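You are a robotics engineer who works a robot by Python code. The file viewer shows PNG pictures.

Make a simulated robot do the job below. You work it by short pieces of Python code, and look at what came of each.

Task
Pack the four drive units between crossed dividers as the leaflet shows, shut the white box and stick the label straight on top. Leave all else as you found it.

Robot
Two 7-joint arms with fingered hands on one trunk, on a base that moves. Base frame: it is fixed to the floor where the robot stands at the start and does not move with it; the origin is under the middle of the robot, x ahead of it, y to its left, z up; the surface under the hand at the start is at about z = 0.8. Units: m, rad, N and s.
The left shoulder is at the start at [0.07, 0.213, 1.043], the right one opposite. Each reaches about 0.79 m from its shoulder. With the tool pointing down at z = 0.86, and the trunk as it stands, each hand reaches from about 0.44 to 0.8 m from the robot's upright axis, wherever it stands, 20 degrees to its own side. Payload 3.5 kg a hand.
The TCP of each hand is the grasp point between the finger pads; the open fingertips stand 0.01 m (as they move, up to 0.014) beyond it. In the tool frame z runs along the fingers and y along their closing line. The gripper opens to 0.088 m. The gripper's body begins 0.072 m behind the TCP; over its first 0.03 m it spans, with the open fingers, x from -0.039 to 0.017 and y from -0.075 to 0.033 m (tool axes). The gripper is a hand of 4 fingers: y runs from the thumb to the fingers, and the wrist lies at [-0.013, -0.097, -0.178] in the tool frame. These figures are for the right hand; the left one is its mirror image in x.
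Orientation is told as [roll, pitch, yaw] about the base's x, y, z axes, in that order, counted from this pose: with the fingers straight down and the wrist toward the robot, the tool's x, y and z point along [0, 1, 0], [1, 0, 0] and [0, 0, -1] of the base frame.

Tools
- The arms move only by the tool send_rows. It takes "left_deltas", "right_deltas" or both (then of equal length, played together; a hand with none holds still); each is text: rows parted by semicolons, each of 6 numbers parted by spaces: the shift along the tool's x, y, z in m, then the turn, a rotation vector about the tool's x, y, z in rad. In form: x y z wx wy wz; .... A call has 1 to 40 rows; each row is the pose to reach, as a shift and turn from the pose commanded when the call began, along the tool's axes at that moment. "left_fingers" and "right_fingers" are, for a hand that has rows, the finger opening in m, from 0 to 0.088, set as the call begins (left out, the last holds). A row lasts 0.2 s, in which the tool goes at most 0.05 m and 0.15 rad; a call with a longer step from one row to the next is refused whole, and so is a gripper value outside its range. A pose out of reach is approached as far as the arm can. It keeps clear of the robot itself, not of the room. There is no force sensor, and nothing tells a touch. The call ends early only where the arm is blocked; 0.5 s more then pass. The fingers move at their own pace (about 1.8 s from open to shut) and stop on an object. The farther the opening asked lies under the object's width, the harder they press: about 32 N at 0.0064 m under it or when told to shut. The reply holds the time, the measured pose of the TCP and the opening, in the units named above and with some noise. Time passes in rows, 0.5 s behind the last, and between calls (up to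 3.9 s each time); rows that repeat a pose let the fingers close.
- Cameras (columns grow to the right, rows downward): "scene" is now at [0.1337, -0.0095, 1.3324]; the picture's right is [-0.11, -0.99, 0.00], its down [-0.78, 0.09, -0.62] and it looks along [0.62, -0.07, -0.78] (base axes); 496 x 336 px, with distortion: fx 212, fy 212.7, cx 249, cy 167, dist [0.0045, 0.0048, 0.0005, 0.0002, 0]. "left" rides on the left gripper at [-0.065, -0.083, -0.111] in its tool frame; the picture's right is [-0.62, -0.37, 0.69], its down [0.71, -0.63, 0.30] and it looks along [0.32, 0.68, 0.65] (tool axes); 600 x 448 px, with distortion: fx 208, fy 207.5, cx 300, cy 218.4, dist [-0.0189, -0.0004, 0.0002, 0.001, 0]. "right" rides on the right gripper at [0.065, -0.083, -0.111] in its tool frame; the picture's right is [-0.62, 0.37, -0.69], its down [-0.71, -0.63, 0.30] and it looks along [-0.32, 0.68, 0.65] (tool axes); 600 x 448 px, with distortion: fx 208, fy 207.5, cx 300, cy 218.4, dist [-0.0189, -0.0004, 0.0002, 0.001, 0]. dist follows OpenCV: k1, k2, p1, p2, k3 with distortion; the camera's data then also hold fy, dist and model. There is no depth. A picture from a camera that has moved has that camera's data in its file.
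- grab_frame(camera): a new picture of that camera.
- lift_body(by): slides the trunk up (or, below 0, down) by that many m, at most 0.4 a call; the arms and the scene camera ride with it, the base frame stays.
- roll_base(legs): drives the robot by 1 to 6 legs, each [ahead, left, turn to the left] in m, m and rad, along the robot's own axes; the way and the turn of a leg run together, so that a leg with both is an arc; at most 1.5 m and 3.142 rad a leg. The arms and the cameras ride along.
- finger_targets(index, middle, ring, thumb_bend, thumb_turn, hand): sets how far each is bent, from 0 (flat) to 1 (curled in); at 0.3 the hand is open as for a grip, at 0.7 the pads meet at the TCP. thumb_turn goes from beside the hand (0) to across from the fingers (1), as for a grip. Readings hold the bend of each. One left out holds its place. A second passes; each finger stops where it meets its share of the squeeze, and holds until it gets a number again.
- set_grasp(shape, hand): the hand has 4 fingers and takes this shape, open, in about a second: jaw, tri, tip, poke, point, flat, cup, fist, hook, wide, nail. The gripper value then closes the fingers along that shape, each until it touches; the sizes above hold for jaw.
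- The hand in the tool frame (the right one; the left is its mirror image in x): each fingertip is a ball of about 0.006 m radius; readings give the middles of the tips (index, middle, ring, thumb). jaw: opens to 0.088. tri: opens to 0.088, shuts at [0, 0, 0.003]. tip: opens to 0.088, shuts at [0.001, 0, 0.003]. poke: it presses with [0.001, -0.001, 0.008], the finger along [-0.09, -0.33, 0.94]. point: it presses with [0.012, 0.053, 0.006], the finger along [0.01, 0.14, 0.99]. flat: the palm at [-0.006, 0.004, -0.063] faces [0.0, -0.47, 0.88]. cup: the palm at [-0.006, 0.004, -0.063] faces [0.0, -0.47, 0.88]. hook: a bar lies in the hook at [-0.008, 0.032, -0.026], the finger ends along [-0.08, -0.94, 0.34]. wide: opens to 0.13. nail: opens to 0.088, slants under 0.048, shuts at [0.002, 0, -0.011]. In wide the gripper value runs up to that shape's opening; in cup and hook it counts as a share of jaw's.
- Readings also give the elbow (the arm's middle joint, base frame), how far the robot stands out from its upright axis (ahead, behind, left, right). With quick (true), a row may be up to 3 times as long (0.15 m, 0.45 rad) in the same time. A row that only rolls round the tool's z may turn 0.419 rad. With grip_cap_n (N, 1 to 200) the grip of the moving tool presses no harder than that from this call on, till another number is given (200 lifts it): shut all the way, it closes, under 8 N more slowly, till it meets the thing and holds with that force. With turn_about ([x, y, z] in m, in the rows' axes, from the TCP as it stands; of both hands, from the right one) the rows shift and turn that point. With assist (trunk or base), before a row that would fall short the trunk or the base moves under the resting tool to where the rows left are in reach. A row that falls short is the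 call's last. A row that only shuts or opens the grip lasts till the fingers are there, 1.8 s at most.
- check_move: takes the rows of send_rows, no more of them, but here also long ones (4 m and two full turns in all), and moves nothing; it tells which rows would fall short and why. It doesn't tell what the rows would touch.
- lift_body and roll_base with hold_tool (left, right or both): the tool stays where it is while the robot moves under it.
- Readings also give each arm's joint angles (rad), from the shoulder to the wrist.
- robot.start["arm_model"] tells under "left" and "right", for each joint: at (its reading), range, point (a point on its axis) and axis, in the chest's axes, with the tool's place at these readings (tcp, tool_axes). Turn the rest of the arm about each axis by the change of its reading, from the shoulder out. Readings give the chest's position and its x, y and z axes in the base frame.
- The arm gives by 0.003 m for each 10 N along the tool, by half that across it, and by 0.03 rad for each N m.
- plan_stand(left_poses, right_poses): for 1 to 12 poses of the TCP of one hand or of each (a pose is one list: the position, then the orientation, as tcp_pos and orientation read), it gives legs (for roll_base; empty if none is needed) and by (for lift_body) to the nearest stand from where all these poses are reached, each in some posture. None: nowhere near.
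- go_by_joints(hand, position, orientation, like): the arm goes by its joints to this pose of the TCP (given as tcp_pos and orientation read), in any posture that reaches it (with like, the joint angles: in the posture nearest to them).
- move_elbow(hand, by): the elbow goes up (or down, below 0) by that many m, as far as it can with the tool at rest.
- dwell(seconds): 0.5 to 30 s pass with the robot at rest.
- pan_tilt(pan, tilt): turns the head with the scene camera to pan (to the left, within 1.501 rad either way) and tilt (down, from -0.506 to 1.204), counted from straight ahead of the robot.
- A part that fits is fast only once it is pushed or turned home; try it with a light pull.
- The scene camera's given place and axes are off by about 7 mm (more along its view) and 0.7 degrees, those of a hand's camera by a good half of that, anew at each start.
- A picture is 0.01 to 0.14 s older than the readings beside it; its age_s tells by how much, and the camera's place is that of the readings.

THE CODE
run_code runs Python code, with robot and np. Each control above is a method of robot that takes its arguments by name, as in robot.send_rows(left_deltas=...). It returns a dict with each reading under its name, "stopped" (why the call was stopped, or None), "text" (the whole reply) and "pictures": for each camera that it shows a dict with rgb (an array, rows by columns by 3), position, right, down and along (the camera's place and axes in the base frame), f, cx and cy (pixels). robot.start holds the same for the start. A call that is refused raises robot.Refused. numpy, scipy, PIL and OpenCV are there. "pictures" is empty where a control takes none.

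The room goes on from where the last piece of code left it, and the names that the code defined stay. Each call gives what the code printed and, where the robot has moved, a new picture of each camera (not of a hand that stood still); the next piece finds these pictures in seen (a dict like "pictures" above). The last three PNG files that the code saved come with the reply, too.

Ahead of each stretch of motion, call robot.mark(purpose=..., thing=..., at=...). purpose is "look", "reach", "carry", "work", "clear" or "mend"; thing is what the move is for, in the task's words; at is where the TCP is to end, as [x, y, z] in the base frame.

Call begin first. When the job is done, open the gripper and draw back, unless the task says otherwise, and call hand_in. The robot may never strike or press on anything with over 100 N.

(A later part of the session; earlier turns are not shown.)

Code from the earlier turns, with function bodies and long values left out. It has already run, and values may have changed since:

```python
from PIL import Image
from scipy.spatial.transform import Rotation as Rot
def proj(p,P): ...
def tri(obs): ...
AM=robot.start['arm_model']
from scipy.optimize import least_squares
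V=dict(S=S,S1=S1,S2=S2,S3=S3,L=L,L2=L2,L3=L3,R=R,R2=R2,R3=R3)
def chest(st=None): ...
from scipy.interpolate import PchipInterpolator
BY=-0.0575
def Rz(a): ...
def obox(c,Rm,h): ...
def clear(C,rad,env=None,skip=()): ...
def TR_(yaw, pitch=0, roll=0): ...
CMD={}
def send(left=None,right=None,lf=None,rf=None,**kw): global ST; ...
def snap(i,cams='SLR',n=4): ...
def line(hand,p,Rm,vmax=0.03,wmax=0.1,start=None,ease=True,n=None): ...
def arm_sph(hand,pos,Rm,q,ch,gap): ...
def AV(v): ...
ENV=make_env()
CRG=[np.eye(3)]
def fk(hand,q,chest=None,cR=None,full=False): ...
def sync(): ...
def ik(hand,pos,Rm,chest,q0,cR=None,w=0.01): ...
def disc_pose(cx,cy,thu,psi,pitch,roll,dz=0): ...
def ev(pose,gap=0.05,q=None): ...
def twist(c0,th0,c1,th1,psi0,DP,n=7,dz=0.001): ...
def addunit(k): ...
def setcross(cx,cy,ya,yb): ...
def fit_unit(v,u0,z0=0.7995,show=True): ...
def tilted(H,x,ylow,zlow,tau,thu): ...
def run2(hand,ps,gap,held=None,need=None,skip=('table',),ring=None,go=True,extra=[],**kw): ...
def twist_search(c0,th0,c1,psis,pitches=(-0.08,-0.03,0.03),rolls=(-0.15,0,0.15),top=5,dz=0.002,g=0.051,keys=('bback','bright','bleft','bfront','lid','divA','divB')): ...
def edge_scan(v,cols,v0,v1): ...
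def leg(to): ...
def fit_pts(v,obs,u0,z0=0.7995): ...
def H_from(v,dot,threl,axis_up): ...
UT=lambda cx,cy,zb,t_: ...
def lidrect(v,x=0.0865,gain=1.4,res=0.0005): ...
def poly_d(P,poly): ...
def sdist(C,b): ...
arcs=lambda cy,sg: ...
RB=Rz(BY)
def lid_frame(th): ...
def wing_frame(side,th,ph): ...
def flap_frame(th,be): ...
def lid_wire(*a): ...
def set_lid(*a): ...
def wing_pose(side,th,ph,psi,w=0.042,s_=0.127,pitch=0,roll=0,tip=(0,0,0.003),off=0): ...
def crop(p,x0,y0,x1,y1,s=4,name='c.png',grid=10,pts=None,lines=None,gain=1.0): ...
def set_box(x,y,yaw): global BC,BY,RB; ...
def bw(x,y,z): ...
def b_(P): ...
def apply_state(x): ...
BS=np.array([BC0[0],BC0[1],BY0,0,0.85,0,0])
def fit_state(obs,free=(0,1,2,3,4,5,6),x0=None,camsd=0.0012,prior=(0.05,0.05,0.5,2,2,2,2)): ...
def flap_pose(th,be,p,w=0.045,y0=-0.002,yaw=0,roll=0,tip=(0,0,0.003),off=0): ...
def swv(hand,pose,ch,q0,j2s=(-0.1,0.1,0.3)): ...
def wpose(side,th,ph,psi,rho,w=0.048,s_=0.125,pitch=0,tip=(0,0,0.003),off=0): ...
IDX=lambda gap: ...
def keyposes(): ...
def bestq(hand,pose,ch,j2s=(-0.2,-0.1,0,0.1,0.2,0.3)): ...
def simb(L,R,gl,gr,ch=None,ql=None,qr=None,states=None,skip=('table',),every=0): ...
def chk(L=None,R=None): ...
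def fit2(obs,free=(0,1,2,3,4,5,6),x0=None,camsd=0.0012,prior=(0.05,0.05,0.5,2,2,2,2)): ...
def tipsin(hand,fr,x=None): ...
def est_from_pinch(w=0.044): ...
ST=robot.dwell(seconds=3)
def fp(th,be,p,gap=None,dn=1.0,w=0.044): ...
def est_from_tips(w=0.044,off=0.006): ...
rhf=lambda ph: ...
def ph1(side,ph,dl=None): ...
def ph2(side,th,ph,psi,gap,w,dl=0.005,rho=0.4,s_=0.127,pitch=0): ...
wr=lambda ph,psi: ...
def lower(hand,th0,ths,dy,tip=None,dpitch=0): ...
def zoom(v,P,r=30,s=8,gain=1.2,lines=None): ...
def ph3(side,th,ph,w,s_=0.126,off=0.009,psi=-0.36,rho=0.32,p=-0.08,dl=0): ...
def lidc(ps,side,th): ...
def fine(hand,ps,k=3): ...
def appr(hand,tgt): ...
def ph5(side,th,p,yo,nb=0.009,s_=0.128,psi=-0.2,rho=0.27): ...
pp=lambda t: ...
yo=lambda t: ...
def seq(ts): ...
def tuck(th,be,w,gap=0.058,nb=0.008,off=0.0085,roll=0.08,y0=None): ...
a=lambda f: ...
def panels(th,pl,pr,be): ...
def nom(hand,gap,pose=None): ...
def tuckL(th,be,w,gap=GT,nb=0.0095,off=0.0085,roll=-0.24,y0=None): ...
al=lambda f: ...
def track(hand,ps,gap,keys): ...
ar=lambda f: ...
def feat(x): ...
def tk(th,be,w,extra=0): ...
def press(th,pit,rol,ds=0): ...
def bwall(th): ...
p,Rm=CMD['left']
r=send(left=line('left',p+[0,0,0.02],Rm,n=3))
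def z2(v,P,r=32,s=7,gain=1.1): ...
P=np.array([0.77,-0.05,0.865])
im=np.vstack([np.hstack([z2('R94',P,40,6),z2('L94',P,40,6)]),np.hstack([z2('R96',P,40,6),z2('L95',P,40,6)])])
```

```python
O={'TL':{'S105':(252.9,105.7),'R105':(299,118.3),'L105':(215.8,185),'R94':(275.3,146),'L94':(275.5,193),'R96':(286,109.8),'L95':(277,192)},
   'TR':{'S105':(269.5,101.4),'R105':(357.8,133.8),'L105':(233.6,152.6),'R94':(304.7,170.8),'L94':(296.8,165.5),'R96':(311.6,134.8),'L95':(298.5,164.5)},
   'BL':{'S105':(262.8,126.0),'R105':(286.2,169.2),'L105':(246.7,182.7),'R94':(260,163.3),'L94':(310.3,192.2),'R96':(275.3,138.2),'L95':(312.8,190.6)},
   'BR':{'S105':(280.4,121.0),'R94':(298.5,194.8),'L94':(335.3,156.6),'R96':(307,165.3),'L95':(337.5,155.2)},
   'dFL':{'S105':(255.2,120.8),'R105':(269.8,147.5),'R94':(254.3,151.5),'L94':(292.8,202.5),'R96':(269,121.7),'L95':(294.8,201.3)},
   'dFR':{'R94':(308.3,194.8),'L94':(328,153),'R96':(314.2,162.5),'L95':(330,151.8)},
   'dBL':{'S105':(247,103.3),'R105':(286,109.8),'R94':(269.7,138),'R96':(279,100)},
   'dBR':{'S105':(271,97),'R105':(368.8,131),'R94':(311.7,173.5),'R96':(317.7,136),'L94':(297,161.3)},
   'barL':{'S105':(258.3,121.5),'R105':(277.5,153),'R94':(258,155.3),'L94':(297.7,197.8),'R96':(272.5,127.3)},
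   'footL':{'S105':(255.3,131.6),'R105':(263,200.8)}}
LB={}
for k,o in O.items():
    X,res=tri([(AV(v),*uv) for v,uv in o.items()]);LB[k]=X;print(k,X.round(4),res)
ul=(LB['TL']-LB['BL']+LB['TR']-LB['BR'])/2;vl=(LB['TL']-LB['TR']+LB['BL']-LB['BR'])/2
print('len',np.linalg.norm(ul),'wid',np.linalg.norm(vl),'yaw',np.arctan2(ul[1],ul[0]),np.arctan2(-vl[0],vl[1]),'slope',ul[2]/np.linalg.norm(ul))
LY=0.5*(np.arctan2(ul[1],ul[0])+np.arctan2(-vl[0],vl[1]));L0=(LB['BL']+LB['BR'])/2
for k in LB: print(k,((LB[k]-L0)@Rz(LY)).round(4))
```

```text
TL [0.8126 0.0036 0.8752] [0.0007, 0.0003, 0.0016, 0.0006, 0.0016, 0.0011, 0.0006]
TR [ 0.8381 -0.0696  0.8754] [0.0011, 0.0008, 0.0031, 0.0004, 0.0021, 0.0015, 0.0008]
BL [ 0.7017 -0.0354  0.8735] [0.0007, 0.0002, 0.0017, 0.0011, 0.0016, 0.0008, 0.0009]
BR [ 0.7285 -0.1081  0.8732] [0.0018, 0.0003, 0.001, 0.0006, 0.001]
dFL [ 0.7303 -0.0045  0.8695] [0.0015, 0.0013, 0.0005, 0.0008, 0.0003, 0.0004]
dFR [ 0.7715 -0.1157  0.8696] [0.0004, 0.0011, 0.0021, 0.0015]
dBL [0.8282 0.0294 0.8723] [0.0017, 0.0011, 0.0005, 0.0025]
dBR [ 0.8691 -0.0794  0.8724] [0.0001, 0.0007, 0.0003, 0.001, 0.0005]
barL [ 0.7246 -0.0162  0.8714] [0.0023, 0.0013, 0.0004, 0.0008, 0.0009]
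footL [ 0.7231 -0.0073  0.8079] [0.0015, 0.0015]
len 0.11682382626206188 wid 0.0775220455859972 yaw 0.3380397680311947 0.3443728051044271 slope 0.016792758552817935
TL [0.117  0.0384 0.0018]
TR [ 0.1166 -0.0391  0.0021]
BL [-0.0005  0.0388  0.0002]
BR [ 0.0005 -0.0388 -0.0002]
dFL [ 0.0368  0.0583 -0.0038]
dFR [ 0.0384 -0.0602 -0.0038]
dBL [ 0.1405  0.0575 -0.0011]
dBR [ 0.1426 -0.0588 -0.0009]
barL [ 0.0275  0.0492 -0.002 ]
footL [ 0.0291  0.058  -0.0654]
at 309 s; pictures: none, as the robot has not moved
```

```python
LB0=L0.copy();LB0[2]=0.8738;LYAW=0.341
def labR(yaw,t,spin):
    # fingers under, thumb on top; label frame tilted by t (far end down), hand spun about the label's normal
    M=np.array([[0,0,1],[-1,0,0],[0,-1,0]],float)
    return Rz(yaw)@Rot.from_rotvec([0,t,0]).as_matrix()@Rz(spin)@M
print(np.linalg.det(labR(0,0,0)))
def anyq(hand,pose,ch,q7s,j2s=(-0.2,0,0.2,0.4)):
    rg=np.array(AM[hand]['range']);best=None
    for j2 in j2s:
        def f(q):
            t,T_=fk(hand,q,ch);return np.r_[(t-pose[0])*5,Rot.from_matrix(T_@pose[1].T).as_rotvec(),(q[1]-j2)*0.3]
        s=least_squares(f,[2.0,j2,0.3,1.6,0.0,0.2,q7s*2.6],bounds=(rg[:,0],rg[:,1]),max_nfev=40);q=s.x
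        m=np.minimum(q-rg[:,0],rg[:,1]-q);m[3]=min(q[3]-0.5,rg[3,1]+0.1-q[3]);m=min(m.min(),1.45-abs(q[5]))-10*np.abs(s.fun[:6]).max();e=fk(hand,q,ch,full=True)[2][3]
        if hand=='right' and e[1]<-0.275: m-=1
        if best is None or m>best[0]: best=(m,q,e)
    return best
ch0,_=chest()
BF=np.array([0.556,-0.05,0.874]);BYF=-0.06
pick=LB0+Rz(LYAW)@[0.013,0,0];place=BF+Rz(BYF)@[-0.045,0,0.02]
for hand,q7s,spin in(('right',1,0.4),('right',1,0.7),('right',-1,-0.3),('right',-1,-0.6),('right',1,-0.5),('right',-1,0.6),('left',1,0),('left',-1,0),('left',-1,-0.3)):
    for dx in(0.1,0.18):
        ch=ch0+[dx,0,0];a=anyq(hand,(pick,labR(LYAW,0.28,spin)),ch,q7s);b=anyq(hand,(place,labR(BYF,0.3,spin)),ch,q7s)
        print(hand,q7s,spin,dx,'%.2f %.2f'%(a[0],b[0]),a[1].round(2),b[1].round(2))
```

```text
1.0
right 1 0.4 0.1 0.60 0.46 [ 1.54  0.2   0.52  1.11 -0.13 -0.18  2.1 ] [1.71 0.2  0.48 2.16 0.06 0.92 2.53]
right 1 0.4 0.18 0.60 0.24 [ 1.69  0.2   0.3   1.54 -0.3   0.12  2.14] [ 1.56  0.2   0.35  2.34 -0.4   1.21  2.12]
right 1 0.7 0.1 0.25 0.52 [ 1.38  0.2   0.59  0.75 -0.23 -0.65  1.91] [ 1.75  0.2   0.18  2.1  -0.53  0.6   2.04]
right 1 0.7 0.18 0.60 0.33 [ 1.62  0.2   0.2   1.29 -0.54 -0.25  2.04] [ 1.61  0.   -0.09  2.29 -1.1   0.83  1.71]
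right -1 -0.3 0.1 -0.08 -0.05 [ 1.67 -0.36  0.12  1.24  0.27  0.22 -3.  ] [ 1.51 -0.25  0.89  1.8   1.47  0.61 -2.27]
right -1 -0.3 0.18 -0.06 -0.61 [ 1.75 -0.27  0.34  1.61  0.45  0.51 -3.  ] [ 1.56 -0.4   0.81  2.05  1.47  0.53 -1.92]
right -1 -0.6 0.1 -0.12 -0.28 [ 1.52 -0.37  0.4   0.97  0.74  0.16 -3.  ] [ 1.53 -0.4   0.84  1.56  1.47  0.3  -2.18]
right -1 -0.6 0.18 0.05 -0.98 [ 1.53 -0.2   0.72  1.35  1.01  0.53 -2.95] [ 1.57 -0.4   0.86  1.87  1.47  0.28 -1.89]
right 1 -0.5 0.1 0.40 -0.50 [ 1.31 -0.    1.16  1.    0.84  0.66  2.53] [0.51 0.2  1.89 1.79 0.32 1.95 1.85]
right 1 -0.5 0.18 0.40 -1.01 [1.14 0.2  1.45 1.41 1.05 1.05 2.57] [ 0.59  0.31  1.52  2.01 -0.02  2.01  1.88]
right -1 0.6 0.1 -0.09 -2.02 [ 1.26 -0.2  -1.24  0.41 -1.09  0.49 -2.86] [ 1.87 -0.4   0.28  2.18  0.22  1.01 -3.  ]
right -1 0.6 0.18 -0.62 -1.09 [ 1.04 -0.4  -1.91  0.85 -1.46  1.17 -3.  ] [ 1.73 -0.37  0.32  2.36  0.36  1.29 -3.  ]
left 1 0 0.1 -0.42 -0.26 [ 0.95 -0.39  2.02  0.42  0.1   1.11  1.58] [ 0.63  0.14  1.65  1.78 -0.06  1.67  1.47]
left 1 0 0.18 -0.02 -0.43 [ 0.79 -0.24  1.91  0.91  0.16  1.44  1.75] [0.6  0.1  1.51 1.9  0.13 1.82 1.79]
left -1 0 0.1 -1.40 -0.08 [ 1.39 -0.4   0.79  0.7   0.88  0.24 -3.  ] [ 1.35 -0.28  1.11  1.6   1.47  0.79 -2.63]
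left -1 0 0.18 -0.68 -0.88 [ 1.3  -0.4   1.1   0.8   1.16  0.58 -3.  ] [ 1.42 -0.4   1.02  1.81  1.47  0.7  -2.33]
left -1 -0.3 0.1 -0.47 0.11 [ 1.46 -0.4   0.57  0.83  0.66  0.17 -3.  ] [ 1.56 -0.2   0.89  1.86  0.98  0.83 -2.89]
left -1 -0.3 0.18 -0.10 -0.16 [ 1.43 -0.32  0.89  1.11  0.93  0.51 -3.  ] [ 1.34 -0.29  1.01  1.95  1.47  0.98 -2.52]
at 309 s; pictures: none, as the robot has not moved
```

```python
ENV['disp']=obox(LB0+Rz(LYAW)@[0.0895,0,-0.038],Rz(LYAW),[0.0525,0.059,0.036])
ENV['bar']=obox(LB0+Rz(LYAW)@[0.032,0,-0.004],Rz(LYAW),[0.005,0.05,0.003])
ENV['label']=obox(LB0+Rz(LYAW)@[0.0584,0,0],Rz(LYAW),[0.0584,0.0388,0.0005])
x=np.array(BS);x[3]=1.585;x[6]=1.58;apply_state(x)
place=bw(-0.043,-0.002,0.074+0.021)
for spin in(0.4,0.55,0.7):
    for dx,dz in((0.12,0),(0.16,0),(0.12,-0.08)):
        ch=ch0+[dx,0,dz];pa=(pick,labR(LYAW,0.1,spin));pb=(place,labR(BY,0.28,spin));a=anyq('right',pa,ch,1);b=anyq('right',pb,ch,1)
        ca=clear(*arm_sph('right',*pa,a[1],ch,0.025),skip=('label','bar','disp'));cb=clear(*arm_sph('right',*pb,b[1],ch,0.0))
        print(spin,dx,dz,'%.2f %.2f'%(a[0],b[0]),a[1].round(2),b[1].round(2),list(ca.items())[:2],list(cb.items())[:1])
```

```text
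0.4 0.12 0 0.60 -0.19 [ 1.53  0.2   0.35  1.24 -0.41  0.08  2.08] [1.28 0.34 1.05 2.16 0.93 1.24 3.  ] [('lid', (0.018, 34)), ('bback', (0.019, 34))] [('lid', (-0.002, 3))]
0.4 0.16 0 0.60 -0.65 [ 1.59  0.2   0.26  1.44 -0.49  0.23  2.05] [1.43 0.2  0.69 2.27 0.55 1.35 3.  ] [('lid', (0.018, 34)), ('bback', (0.019, 34))] [('lid', (-0.002, 3))]
0.4 0.12 -0.08 0.60 -1.22 [ 1.81  0.2   0.28  1.49 -0.4   0.11  2.16] [1.92 0.1  0.49 2.43 0.21 1.1  3.  ] [('lid', (0.018, 34)), ('bback', (0.019, 34))] [('lid', (-0.002, 3))]
0.55 0.12 0 0.60 0.29 [ 1.49  0.2   0.3   1.11 -0.52 -0.11  2.04] [1.58 0.2  0.59 2.22 0.23 1.15 2.71] [('lid', (0.027, 34)), ('bback', (0.028, 34))] [('lid', (-0.003, 3))]
0.55 0.16 0 0.60 0.15 [ 1.57  0.2   0.2   1.33 -0.59  0.04  2.  ] [1.51 0.2  0.55 2.3  0.09 1.3  2.59] [('lid', (0.027, 34)), ('bback', (0.028, 34))] [('lid', (-0.003, 3))]
0.55 0.12 -0.08 0.60 -0.38 [ 1.77  0.2   0.22  1.37 -0.53 -0.07  2.11] [1.84 0.23 0.69 2.43 0.5  1.06 3.  ] [('lid', (0.027, 34)), ('bback', (0.028, 34))] [('lid', (-0.003, 3))]
0.7 0.12 0 0.41 0.40 [ 1.42  0.2   0.3   0.91 -0.61 -0.33  2.02] [ 1.69  0.    0.18  2.21 -0.54  1.04  2.32] [('table', (0.035, 3)), ('bback', (0.038, 33))] [('lid', (-0.004, 3))]
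0.7 0.16 0 0.60 0.33 [ 1.52  0.2   0.17  1.18 -0.69 -0.15  1.98] [ 1.48  0.2   0.23  2.29 -0.91  1.11  1.71] [('table', (0.035, 3)), ('bback', (0.038, 33))] [('lid', (-0.004, 3))]
0.7 0.12 -0.08 0.60 0.18 [ 1.71  0.2   0.19  1.21 -0.65 -0.26  2.08] [ 2.06 -0.2   0.15  2.44 -0.47  1.01  2.66] [('table', (0.035, 3)), ('bback', (0.038, 33))] [('lid', (-0.004, 3))]
at 309 s; pictures: none, as the robot has not moved
```

```python
from scipy.spatial.transform import Slerp
def spath(keys,vmax=0.03,wmax=0.13):
    # keys: list of (pos, R); smooth path through them
    P=np.array([k[0] for k in keys]);Rs=Rot.from_matrix([k[1] for k in keys]);rv=(Rs[0].inv()*Rs).as_rotvec()
    d=np.maximum(np.linalg.norm(np.diff(P,axis=0),axis=1)/vmax,(Rs[:-1].inv()*Rs[1:]).magnitude()/wmax)+1e-6;s=np.r_[0,np.cumsum(d)]
    f=PchipInterpolator(s,np.c_[P,rv]);ss=np.linspace(0,s[-1],500);Q=f(ss);RR=Rs[0]*Rot.from_rotvec(Q[:,3:])
    dd=np.maximum(np.linalg.norm(np.diff(Q[:,:3],axis=0),axis=1)/vmax,(RR[:-1].inv()*RR[1:]).magnitude()/wmax)+1e-9;u=np.r_[0,np.cumsum(dd)]
    n=int(np.ceil(u[-1]+1.6));w=np.ones(n);w[0]=w[-1]=0.4;w[1]=w[-2]=0.8
    Q=f(np.interp(np.cumsum(w)/w.sum()*u[-1],u,ss));return [(q[:3],(Rs[0]*Rot.from_rotvec(q[3:])).as_matrix()) for q in Q]
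SPIN=0.6;TP=0.1
Rpick=labR(LYAW,TP,SPIN);eL=Rz(LYAW)[:,0]
pick=LB0+eL*0.013-Rpick@[0,0,0.002]
pre=(pick-eL*0.038-Rpick[:,2]*0.004+[0,0,0.002],Rpick)
chn=ch0+[0.10,0,0]
p0,R0=CMD['right'];sl=Slerp([0,1],Rot.from_matrix([R0,Rpick]));Rf=lambda f:sl(f).as_matrix()
print(np.linalg.norm(Rot.from_matrix(R0.T@Rpick).as_rotvec()),pre[0])
ex=RB[:,0]
keys=[(p0,R0),(p0+ex*0.012+[0,0,0.03],Rf(0.04)),(np.array([0.662,-0.085,0.925]),Rf(0.25)),(np.array([0.672,-0.088,0.932]),Rf(0.6)),(pre[0]+[-0.004,-0.002,0.025],Rf(0.9)),pre]
Rp=spath(keys,0.028,0.135);print(len(Rp))
Lw=(np.array([0.565,0.035,0.965]),TR_(-0.62,0,-0.15))
pl,Rl=CMD['left'];Lp=spath([(pl,Rl),(pl+[0.02,0.018,0.035],Slerp([0,1],Rot.from_matrix([Rl,Lw[1]]))(0.35).as_matrix()),Lw],0.02,0.08)
ql=np.array(ST['left_joint angles']);qr=np.array(ST['right_joint angles'])
for d in np.linspace(0,0.1,5): ql=ik('left',*CMD['left'],ch0+[d,0,0],ql)[0];qr=ik('right',*CMD['right'],ch0+[d,0,0],qr)[0]
print(ql.round(2),qr.round(2))
ql,qr=simb(Lp,Rp,0.03,0.026,ch=chn,ql=ql,qr=qr,every=3,skip=())
track('right',Rp,0.026,('lid','bback','label','disp'))
ql,qr=simb([Lw],line('right',pick,Rpick,start=pre),0.0,0.026,ch=chn,ql=ql,qr=qr,skip=())
Rpl=labR(BY,0.24,SPIN);place=bw(-0.043,-0.002,0.074+0.028)
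car=spath([(pick,Rpick),(pick-eL*0.02+[0,0,0.035],labR(LYAW,0.05,SPIN)),(np.array([0.6,-0.055,0.935]),labR(0.0,0.1,SPIN)),(place+[0,0,0.025],labR(BY,0.2,SPIN)),(place,Rpl)])
ql,qr=simb([Lw],car,0.0,0.0,ch=chn,ql=ql,qr=qr,skip=('label',),every=3)
```

```text
2.1786660089301297 [ 0.6881 -0.085   0.8763]
19
[ 1.74 -0.09  0.81  2.06  0.89  0.89  0.33] [ 1.56  0.24  0.28  1.37 -0.5   0.24 -0.26]
0 [ 1.76 -0.06  0.82  2.08  0.85  0.88  0.27] [ 1.59  0.25  0.28  1.38 -0.49  0.23 -0.23]
3 [ 1.91  0.18  0.76  2.14  0.52  0.72 -0.19] [ 1.73  0.34  0.35  1.49 -0.36  0.12  0.06]
6 [ 1.98  0.35  0.7   2.05  0.31  0.45 -0.57] [ 1.74  0.41  0.44  1.49 -0.26  0.03  0.38]
9 [ 1.98  0.37  0.69  2.03  0.29  0.4  -0.61] [ 1.7   0.47  0.54  1.47 -0.18 -0.05  0.7 ]
12 [ 1.98  0.37  0.69  2.03  0.29  0.4  -0.61] [ 1.63  0.51  0.65  1.44 -0.12 -0.13  1.01]
15 [ 1.98  0.37  0.69  2.03  0.29  0.4  -0.61] [ 1.5   0.52  0.77  1.34 -0.09 -0.19  1.31]
18 [ 1.98  0.37  0.69  2.03  0.29  0.4  -0.61] [ 1.37  0.5   0.87  1.23 -0.09 -0.25  1.52]
left {'lid': (0.0239, 21, 0), 'flap': (0.0269, 21, 0), 'bfront': (0.027, 21, 0), 'uFL': (0.0334, 7, 0), 'uFR': (0.0452, 0, 0)} margin 0.34
right {'wall': (-0.018, 58, 14), 'bback': (-0.0084, 22, 0), 'lid': (-0.0057, 24, 0), 'divA': (0.0051, 21, 0), 'uRR': (0.0111, 23, 0)} margin 0.65
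hands (0.066, (5, 45), 0) elbow y -0.328 [ 1.98  0.37  0.69  2.03  0.29  0.4  -0.61] [ 1.37  0.5   0.87  1.23 -0.09 -0.25  1.52]
0 {'lid': -0.006, 'bback': -0.008, 'label': 0.025, 'disp': 0.062}; 1 {'lid': 0.003, 'bback': 0.004, 'label': 0.026, 'disp': 0.062}; 2 {'lid': 0.02, 'bback': 0.025, 'label': 0.034, 'disp': 0.068}; 3 {'lid': 0.035, 'bback': 0.04, 'label': 0.042, 'disp': 0.074}; 4 {'lid': 0.046, 'bback': 0.051, 'label': 0.048, 'disp': 0.079}; 5 {'lid': 0.052, 'bback': 0.057, 'label': 0.05, 'disp': 0.08}; 6 {'lid': 0.056, 'bback': 0.059, 'label': 0.05, 'disp': 0.08}; 7 {'lid': 0.057, 'bback': 0.059, 'label': 0.05, 'disp': 0.079}; 8 {'lid': 0.057, 'bback': 0.059, 'label': 0.05, 'disp': 0.079}; 9 {'lid': 0.056, 'bback': 0.059, 'label': 0.049, 'disp': 0.079}; 10 {'lid': 0.054, 'bback': 0.057, 'label': 0.048, 'disp': 0.078}; 11 {'lid': 0.049, 'bback': 0.052, 'label': 0.046, 'disp': 0.077}; 12 {'lid': 0.042, 'bback': 0.045, 'label': 0.043, 'disp': 0.075}; 13 {'lid': 0.034, 'bback': 0.037, 'label': 0.038, 'disp': 0.071}; 14 {'lid': 0.025, 'bback': 0.028, 'label': 0.032, 'disp': 0.066}; 15 {'lid': 0.017, 'bback': 0.019, 'label': 0.026, 'disp': 0.062}; 16 {'lid': 0.008, 'bback': 0.01, 'label': 0.022, 'disp': 0.06}; 17 {'lid': 0.002, 'bback': 0.002, 'label': 0.023, 'disp': 0.058}; 18 {'lid': 0.001, 'bback': -0.0, 'label': 0.025, 'disp': 0.058}; 
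left {'leaflet': (0.0633, 37, 0), 'lid': (0.0802, 7, 0), 'wingL': (0.0829, 7, 2), 'bleft': (0.0837, 7, 2), 'uFL': (0.0927, 0, 0)} margin 0.49
right {'wall': (-0.0008, 58, 0), 'bback': (0.008, 33, 0), 'lid': (0.009, 34, 0), 'bar': (0.0113, 0, 2), 'label': (0.0116, 7, 1)} margin 0.77
hands (0.159, (3, 36), 2) elbow y -0.311 [ 1.98  0.37  0.69  2.03  0.29  0.4  -0.61] [ 1.32  0.36  0.9   0.98 -0.06 -0.36  1.57]
0 [ 1.98  0.37  0.69  2.03  0.29  0.4  -0.61] [ 1.34  0.4   0.9   1.05 -0.07 -0.33  1.56]
3 [ 1.98  0.37  0.69  2.03  0.29  0.4  -0.61] [ 1.49  0.61  0.88  1.58 -0.04  0.04  1.56]
6 [ 1.98  0.37  0.69  2.03  0.29  0.4  -0.61] [ 1.47  0.68  0.89  2.02 -0.01  0.63  1.71]
9 [ 1.98  0.37  0.69  2.03  0.29  0.4  -0.61] [ 1.31  0.62  0.93  2.25 -0.02  1.14  1.87]
11 [ 1.98  0.37  0.69  2.03  0.29  0.4  -0.61] [ 1.26  0.6   0.93  2.19 -0.01  1.1   1.91]
left {'leaflet': (0.0633, 37, 0), 'lid': (0.0802, 7, 0), 'wingL': (0.0829, 7, 11), 'bleft': (0.0837, 7, 11), 'uFL': (0.0927, 0, 0)} margin 0.49
right {'wall': (-0.0538, 58, 6), 'lid': (0.0029, 3, 11), 'flap': (0.0075, 5, 11), 'bfront': (0.0076, 5, 11), 'bar': (0.0097, 0, 0)} margin 0.26
hands (0.064, (0, 7), 7) elbow y -0.363 [ 1.98  0.37  0.69  2.03  0.29  0.4  -0.61] [ 1.26  0.6   0.93  2.19 -0.01  1.1   1.91]
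at 309 s; pictures: none, as the robot has not moved
```

```python
import inspect
print(ENV.keys())
snap(106,'SLR',1)
```

```text
dict_keys(['leaflet', 'table', 'back', 'wall', 'bfront', 'bback', 'bleft', 'bright', 'lid', 'disp', 'divA', 'divB', 'rack', 'uRL', 'uRR', 'uFL', 'uFR', 'wingL', 'wingR', 'flap', 'bar', 'label'])
at 309 s; pictures: none, as the robot has not moved
```

```python
from PIL import Image
for k in ['S106','L106','R106']:
    im=Image.fromarray(V[k]['rgb']);im=im.resize((im.width*2,im.height*2),Image.LANCZOS);im.save(f'/tmp/{k}.png')
print(LB,LB0,LYAW)
for k in ENV: print(k,ENV[k])
```

```text
{'TL': array([0.8126, 0.0036, 0.8752]), 'TR': array([ 0.8381, -0.0696,  0.8754]), 'BL': array([ 0.7017, -0.0354,  0.8735]), 'BR': array([ 0.7285, -0.1081,  0.8732]), 'dFL': array([ 0.7303, -0.0045,  0.8695]), 'dFR': array([ 0.7715, -0.1157,  0.8696]), 'dBL': array([0.8282, 0.0294, 0.8723]), 'dBR': array([ 0.8691, -0.0794,  0.8724]), 'barL': array([ 0.7246, -0.0162,  0.8714]), 'footL': array([ 0.7231, -0.0073,  0.8079])} [ 0.7151 -0.0718  0.8738] 0.341
leaflet (array([0.5369, 0.3797, 0.9357]), array([[ 0.0349,  0.495 ,  0.8682],
       [ 0.9994, -0.0211, -0.0282],
       [ 0.0044,  0.8687, -0.4954]]), array([0.2119, 0.1524, 0.003 ]))
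table (array([0.745, 0.11 , 0.777]), array([[ 0.9984,  0.057 ,  0.    ],
       [-0.057 ,  0.9984, -0.    ],
       [-0.    ,  0.    ,  1.    ]]), array([0.315, 0.48 , 0.02 ]))
back (array([1.07, 0.11, 1.06]), array([[ 0.9984,  0.057 ,  0.    ],
       [-0.057 ,  0.9984, -0.    ],
       [-0.    ,  0.    ,  1.    ]]), array([0.02 , 0.46 , 0.265]))
wall (array([ 0.5  , -0.415,  1.   ]), array([[ 0.9996,  0.03  ,  0.    ],
       [-0.03  ,  0.9996, -0.    ],
       [-0.    ,  0.    ,  1.    ]]), array([1.  , 0.05, 1.  ]))
bfront (array([ 0.4598, -0.0251,  0.834 ]), array([[ 0.947 ,  0.3214,  0.    ],
       [-0.3214,  0.947 ,  0.    ],
       [ 0.    ,  0.    ,  1.    ]]), array([0.0015, 0.099 , 0.037 ]))
bback (array([ 0.6246, -0.081 ,  0.834 ]), array([[ 0.947 ,  0.3214,  0.    ],
       [-0.3214,  0.947 ,  0.    ],
       [ 0.    ,  0.    ,  1.    ]]), array([0.0015, 0.099 , 0.037 ]))
bleft (array([0.5723, 0.0363, 0.834 ]), array([[ 0.947 ,  0.3214,  0.    ],
       [-0.3214,  0.947 ,  0.    ],
       [ 0.    ,  0.    ,  1.    ]]), array([0.0885, 0.005 , 0.037 ]))
bright (array([ 0.5112, -0.1442,  0.834 ]), array([[ 0.947 ,  0.3214,  0.    ],
       [-0.3214,  0.947 ,  0.    ],
       [ 0.    ,  0.    ,  1.    ]]), array([0.0885, 0.005 , 0.037 ]))
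lid (array([ 0.6248, -0.0811,  0.875 ]), array([[ 0.3214, -0.9469,  0.0134],
       [ 0.947 ,  0.3213, -0.0046],
       [ 0.    , -0.0142, -0.9999]]), array([[-0.0895,  0.    ],
       [ 0.085 ,  0.    ],
       [ 0.085 ,  0.1705],
       [-0.0895,  0.1705]]), 0.003)
disp (array([ 0.7995, -0.0418,  0.8358]), array([[ 0.9424, -0.3344,  0.    ],
       [ 0.3344,  0.9424,  0.    ],
       [ 0.    ,  0.    ,  1.    ]]), array([0.0525, 0.059 , 0.036 ]))
divA (array([ 0.5438, -0.0544,  0.827 ]), array([[ 0.9532,  0.3024,  0.    ],
       [-0.3024,  0.9532,  0.    ],
       [ 0.    ,  0.    ,  1.    ]]), array([0.08  , 0.0018, 0.025 ]))
divB (array([ 0.5438, -0.0544,  0.827 ]), array([[ 0.926 ,  0.3776,  0.    ],
       [-0.3776,  0.926 ,  0.    ],
       [ 0.    ,  0.    ,  1.    ]]), array([0.0018, 0.08  , 0.025 ]))
rack (array([0.7495, 0.271 , 0.808 ]), array([[ 0.9983,  0.058 ,  0.    ],
       [-0.058 ,  0.9983, -0.    ],
       [-0.    ,  0.    ,  1.    ]]), array([0.046, 0.061, 0.01 ]))
uRL (array([ 0.5962, -0.0254,  0.8338]), array([[-0.3214,  0.947 ,  0.    ],
       [-0.947 , -0.3214,  0.    ],
       [ 0.    ,  0.    ,  1.    ]]), array([0.028 , 0.028 , 0.0315]))
uRR (array([ 0.5681, -0.1051,  0.8338]), array([[-0.3214,  0.947 ,  0.    ],
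       [-0.947 , -0.3214,  0.    ],
       [ 0.    ,  0.    ,  1.    ]]), array([0.028 , 0.028 , 0.0315]))
uFL (array([ 0.5198, -0.0008,  0.8338]), array([[-0.3214,  0.947 ,  0.    ],
       [-0.947 , -0.3214,  0.    ],
       [ 0.    ,  0.    ,  1.    ]]), array([0.028 , 0.028 , 0.0315]))
uFR (array([ 0.4931, -0.0818,  0.8338]), array([[-0.3214,  0.947 ,  0.    ],
       [-0.947 , -0.3214,  0.    ],
       [ 0.    ,  0.    ,  1.    ]]), array([0.028 , 0.028 , 0.0315]))
wingL (array([0.6527, 0.0008, 0.8735]), array([[ 0.0121, -0.9469,  0.3214],
       [-0.0085,  0.3213,  0.9469],
       [-0.9999, -0.0142, -0.0042]]), array([[0.    , 0.002 ],
       [0.009 , 0.002 ],
       [0.02  , 0.009 ],
       [0.03  , 0.018 ],
       [0.048 , 0.046 ],
       [0.062 , 0.076 ],
       [0.062 , 0.1415],
       [0.    , 0.1635]]), 0.003)
wingR (array([ 0.5956, -0.1672,  0.8735]), array([[ 0.0148, -0.9469, -0.3213],
       [-0.0006,  0.3213, -0.947 ],
       [-0.9999, -0.0142, -0.0042]]), array([[0.    , 0.002 ],
       [0.009 , 0.002 ],
       [0.02  , 0.009 ],
       [0.03  , 0.018 ],
       [0.048 , 0.046 ],
       [0.062 , 0.076 ],
       [0.062 , 0.1415],
       [0.    , 0.1635]]), 0.003)
flap (array([ 0.462 , -0.0258,  0.871 ]), array([[ 0.3214,  0.0222, -0.9467],
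       [ 0.947 , -0.0075,  0.3213],
       [ 0.    , -0.9997, -0.0234]]), array([[-0.085 ,  0.    ],
       [ 0.08  ,  0.    ],
       [ 0.08  ,  0.042 ],
       [ 0.0771,  0.053 ],
       [ 0.069 ,  0.0611],
       [ 0.058 ,  0.064 ],
       [-0.063 ,  0.064 ],
       [-0.074 ,  0.0611],
       [-0.0821,  0.053 ],
       [-0.085 ,  0.042 ]]), 0.003)
bar (array([ 0.7453, -0.0611,  0.8698]), array([[ 0.9424, -0.3344,  0.    ],
       [ 0.3344,  0.9424,  0.    ],
       [ 0.    ,  0.    ,  1.    ]]), array([0.005, 0.05 , 0.003]))
label (array([ 0.7702, -0.0522,  0.8738]), array([[ 0.9424, -0.3344,  0.    ],
       [ 0.3344,  0.9424,  0.    ],
       [ 0.    ,  0.    ,  1.    ]]), array([0.0584, 0.0388, 0.0005]))
at 309 s; pictures: S106.png, L106.png, R106.png
```

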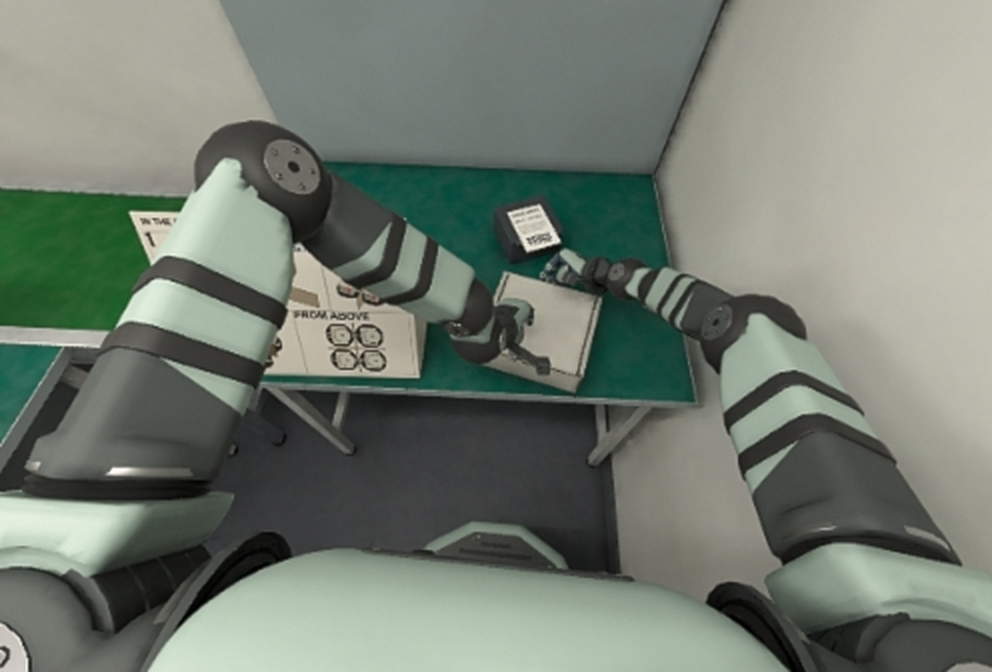

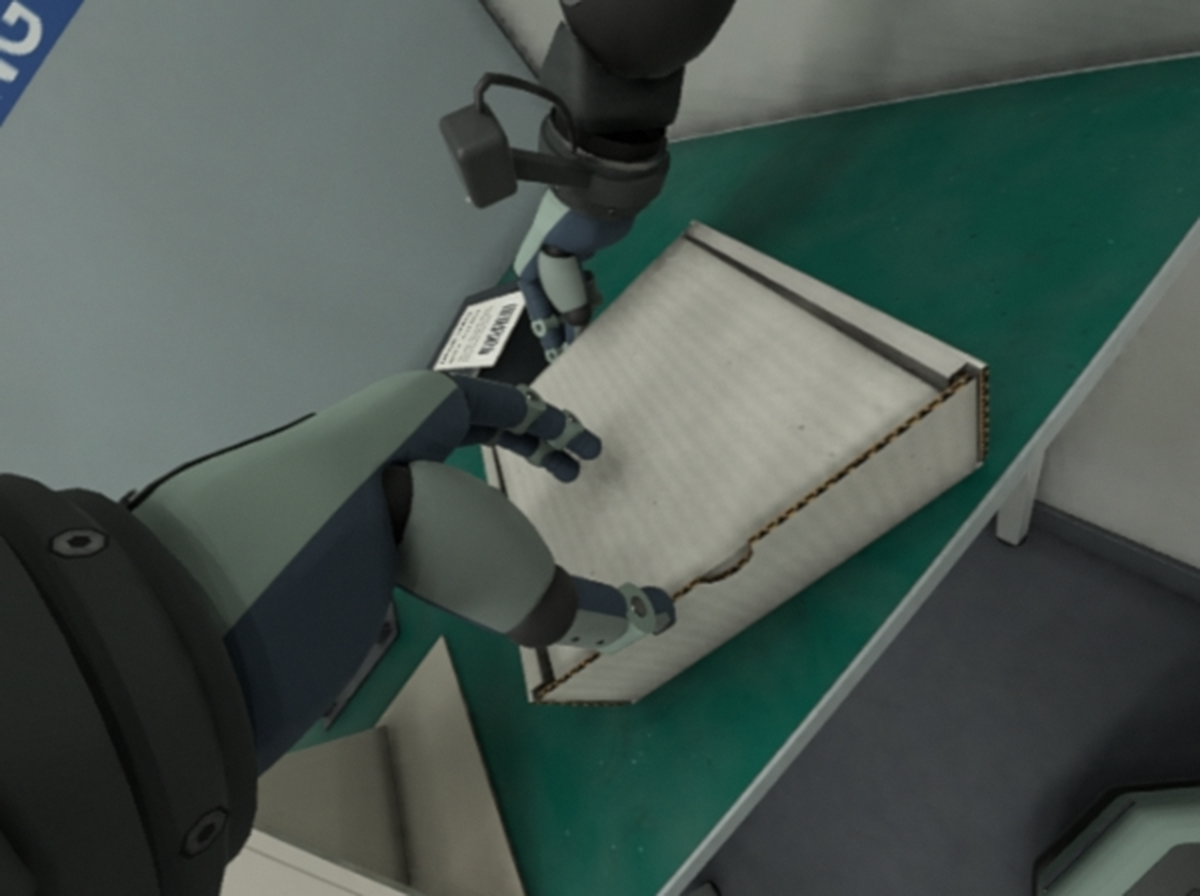

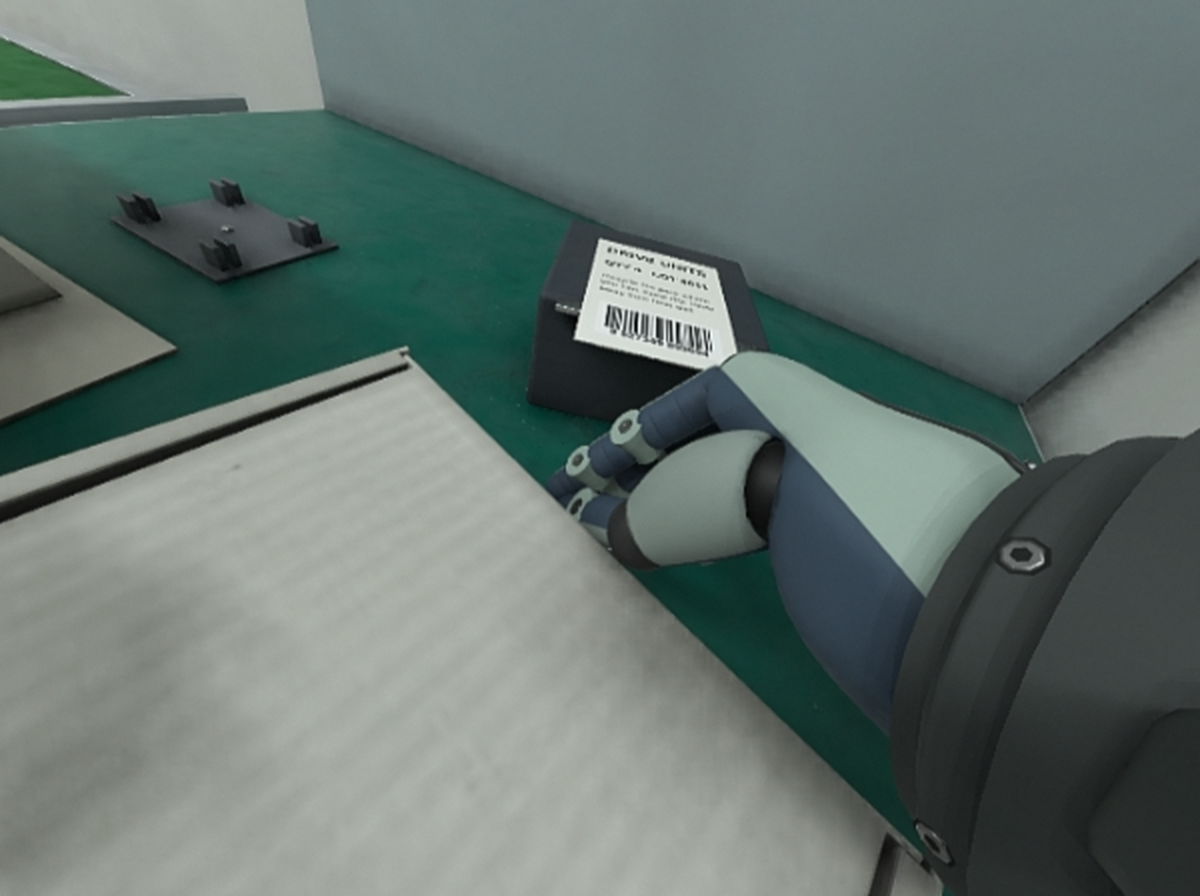

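```python
for k in ['S1','L2','L3']:
    im=Image.fromarray(V[k]['rgb']);im=im.resize((im.width*2,im.height*2),Image.LANCZOS);im.save(f'/tmp/{k}.png')
```

```text
at 309 s; pictures: S1.png, L2.png, L3.png
```

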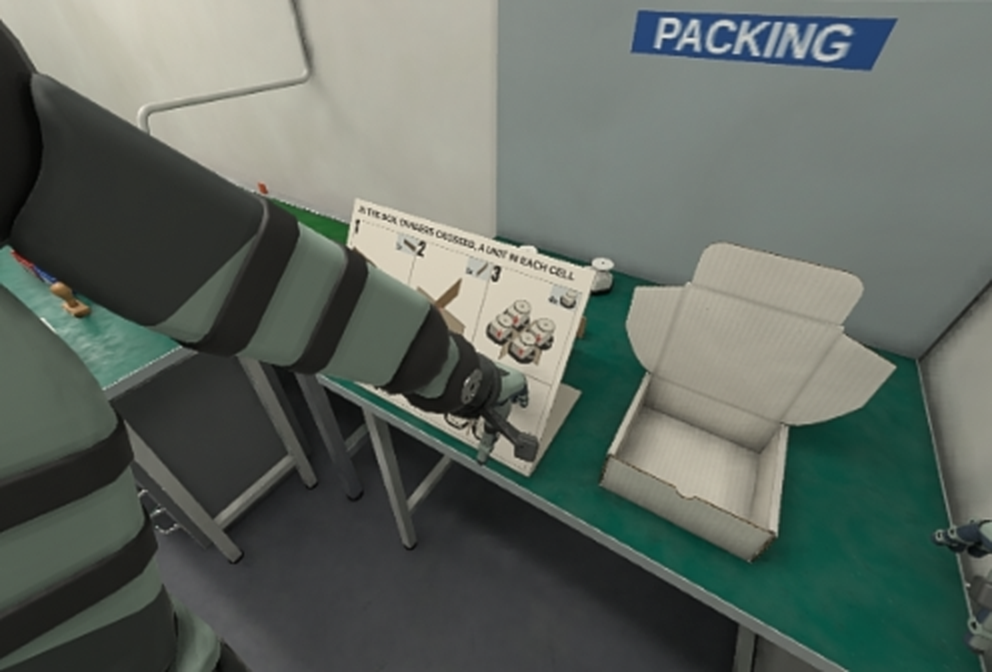

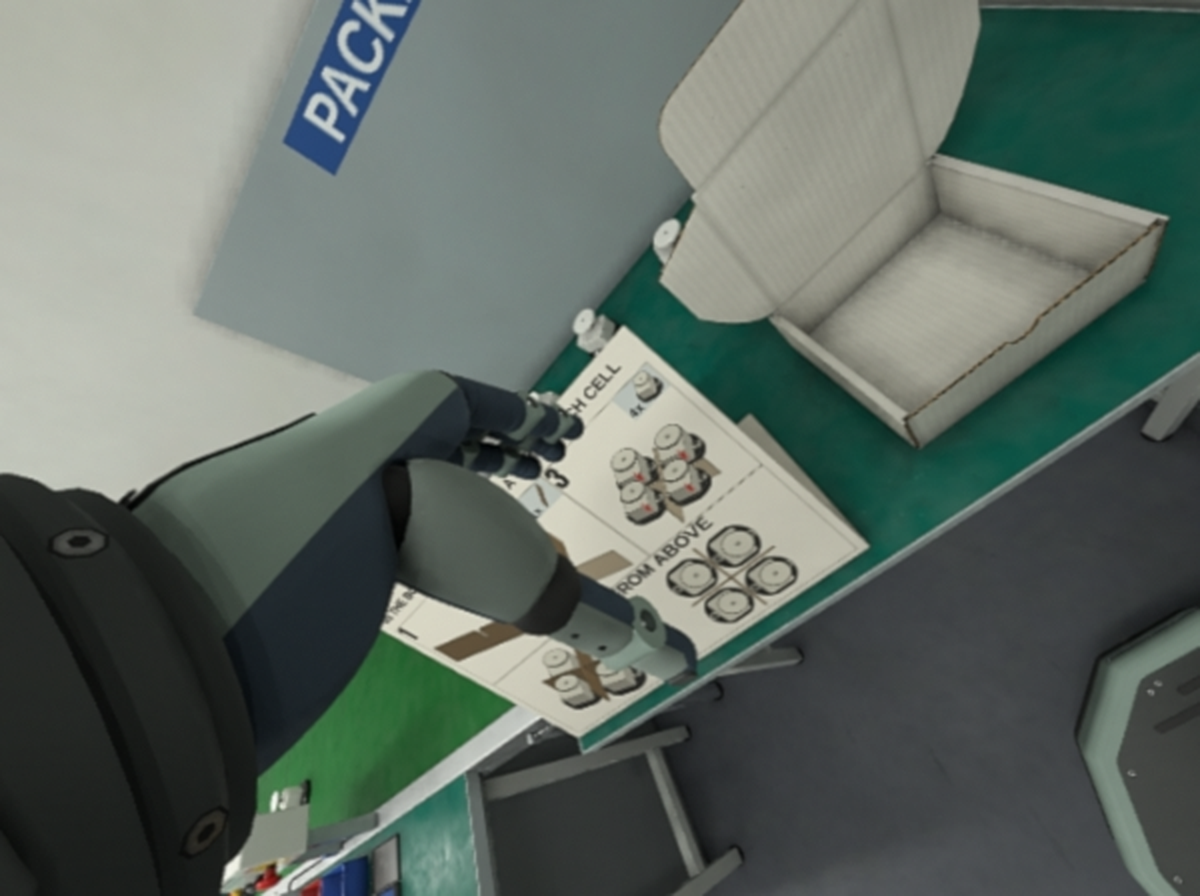

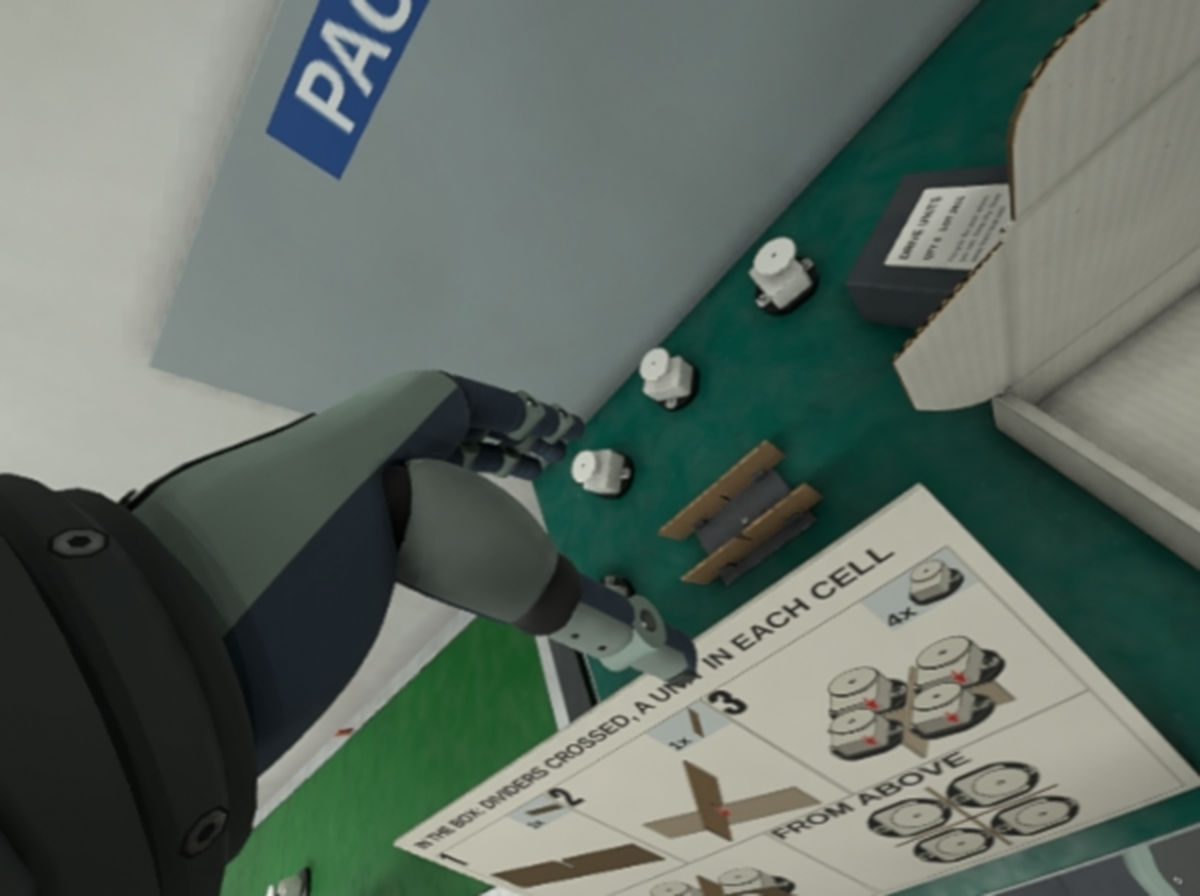

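```python
sync();CR0=CRG[0].copy();h0=ST['robot x, y, heading'][2]
def stand(x,y,h):
    CRG[0]=Rz(h-h0)@CR0
    return np.array([x+0.0056,y-0.001,1.2685])
SPIN=0.6
exL=Rz(LYAW)@[1,0,0];eyL=Rz(LYAW)@[0,1,0]
Rpick=labR(LYAW,0.08,SPIN);ppick=LB0+exL*0.012
zt=Rpick[:,2]
ppre=ppick-0.04*np.r_[zt[:2],0]/np.linalg.norm(zt[:2])
Rplace=labR(BY,0.24,SPIN);pplace=bw(-0.043,-0.002,0.102)
print(ppick,ppre,pplace)
def postq(hand,pose,ch,q0,j2):
    rg=np.array(AM[hand]['range'])
    def f(q):
        t,T_=fk(hand,q,ch);return np.r_[(t-pose[0])*5,Rot.from_matrix(T_@pose[1].T).as_rotvec(),(q[1]-j2)*0.1]
    s=least_squares(f,q0,bounds=(rg[:,0],rg[:,1]),max_nfev=60);return s.x,np.abs(s.fun[:6]).max()
carry=spath([(ppick,Rpick),(ppick-exL*0.015+[0,0,0.03],labR(LYAW,0.2,SPIN)),(ppick-exL*0.06+[0,0,0.06],labR(LYAW-0.1,0.2,SPIN)),(pplace+[0.02,0,0.045],labR(BY+0.05,0.22,SPIN)),(pplace+[0,0,0.015],Rplace),(pplace,Rplace)])
print(len(carry))
for (x,y,h) in [(0.10,0.04,-0.111),(0.10,0.09,-0.111),(0.08,0.05,0.05),(0.08,0.09,0.05),(0.06,0.06,0.2)]:
    ch=stand(x,y,h)
    for j2 in (0.0,0.2):
        q,e=postq('right',(ppre,Rpick),ch,[1.45,0.2,0.3,1.0,-0.55,-0.2,2.03],j2)
        q0=q.copy();ey=9;mg=9;rg=np.array(AM['right']['range'])
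        for P in [(ppick,Rpick)]+carry:
            q,e1,e2=ik('right',*P,ch,q);ey=min(ey,fk('right',q,ch,full=True)[2][3][1]);mg=min(mg,np.minimum(q-rg[:,0],rg[:,1]-q).min()-10*e1)
            if P[0] is ppick: qp=q.copy()
        print((x,y,h),j2,q0.round(2),qp.round(2),q.round(2),'ey %.3f mg %.2f'%(ey,mg))
CRG[0]=CR0
```

```text
[ 0.7264 -0.0677  0.8738] [ 0.7029 -0.1001  0.8738] [ 0.5006 -0.041   0.899 ]
12
(0.1, 0.04, -0.111) 0.0 [ 1.44  0.   -0.3   0.89 -0.96  0.1   2.47] [ 1.38 -0.03 -0.24  0.72 -0.88  0.02  2.56] [ 1.72 -0.01  0.43  2.17  0.09  1.08  2.83] ey -0.207 mg 0.01
(0.1, 0.04, -0.111) 0.2 [ 1.46  0.2   0.18  1.   -0.68 -0.16  2.1 ] [ 1.41  0.13  0.24  0.85 -0.62 -0.21  2.16] [1.68 0.08 0.48 2.17 0.09 1.09 2.72] ey -0.258 mg 0.17
(0.1, 0.09, -0.111) 0.0 [ 1.32  0.   -0.73  0.65 -1.16  0.35  2.75] [ 1.28 -0.   -0.64  0.48 -1.06  0.23  2.86] [ 1.78 -0.16  0.01  2.2  -0.54  1.07  2.61] ey -0.176 mg 0.09
(0.1, 0.09, -0.111) 0.2 [ 1.41  0.2  -0.07  0.83 -0.91 -0.13  2.29] [ 1.36  0.14  0.    0.69 -0.84 -0.19  2.36] [ 1.76 -0.04  0.09  2.2  -0.5   1.05  2.49] ey -0.201 mg 0.23
(0.08, 0.05, 0.05) 0.0 [ 1.36  0.   -0.8   0.87 -1.18  0.51  2.73] [ 1.35 -0.01 -0.72  0.75 -1.07  0.41  2.84] [ 1.77 -0.01  0.18  2.22 -0.17  1.14  2.84] ey -0.160 mg 0.02
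(0.08, 0.05, 0.05) 0.2 [ 1.46  0.2  -0.28  0.97 -1.    0.11  2.39] [ 1.42  0.15 -0.23  0.84 -0.92  0.06  2.48] [ 1.76  0.04  0.2   2.22 -0.18  1.14  2.78] ey -0.196 mg 0.12
(0.08, 0.09, 0.05) 0.0 [ 1.22  0.   -1.23  0.73 -1.25  0.84  2.99] [ 1.27  0.03 -0.99  0.62 -1.13  0.6   3.  ] [ 1.73 -0.17 -0.21  2.23 -0.84  1.13  2.55] ey -0.138 mg -0.00
(0.08, 0.09, 0.05) 0.2 [ 1.37  0.2  -0.55  0.79 -1.16  0.25  2.57] [ 1.34  0.17 -0.48  0.67 -1.07  0.19  2.67] [ 1.73 -0.08 -0.16  2.23 -0.81  1.12  2.48] ey -0.167 mg 0.19
(0.06, 0.06, 0.2) 0.0 [ 1.19  0.03 -1.3   0.86 -1.28  0.98  3.  ] [ 1.27  0.06 -1.04  0.77 -1.15  0.72  3.  ] [ 1.74 -0.07 -0.16  2.26 -0.66  1.19  2.71] ey -0.122 mg -0.00
(0.06, 0.06, 0.2) 0.2 [ 1.35  0.2  -0.76  0.89 -1.23  0.5   2.66] [ 1.35  0.17 -0.69  0.79 -1.12  0.42  2.77] [ 1.74 -0.04 -0.14  2.26 -0.66  1.18  2.67] ey -0.148 mg 0.17
at 309 s; pictures: none, as the robot has not moved
```

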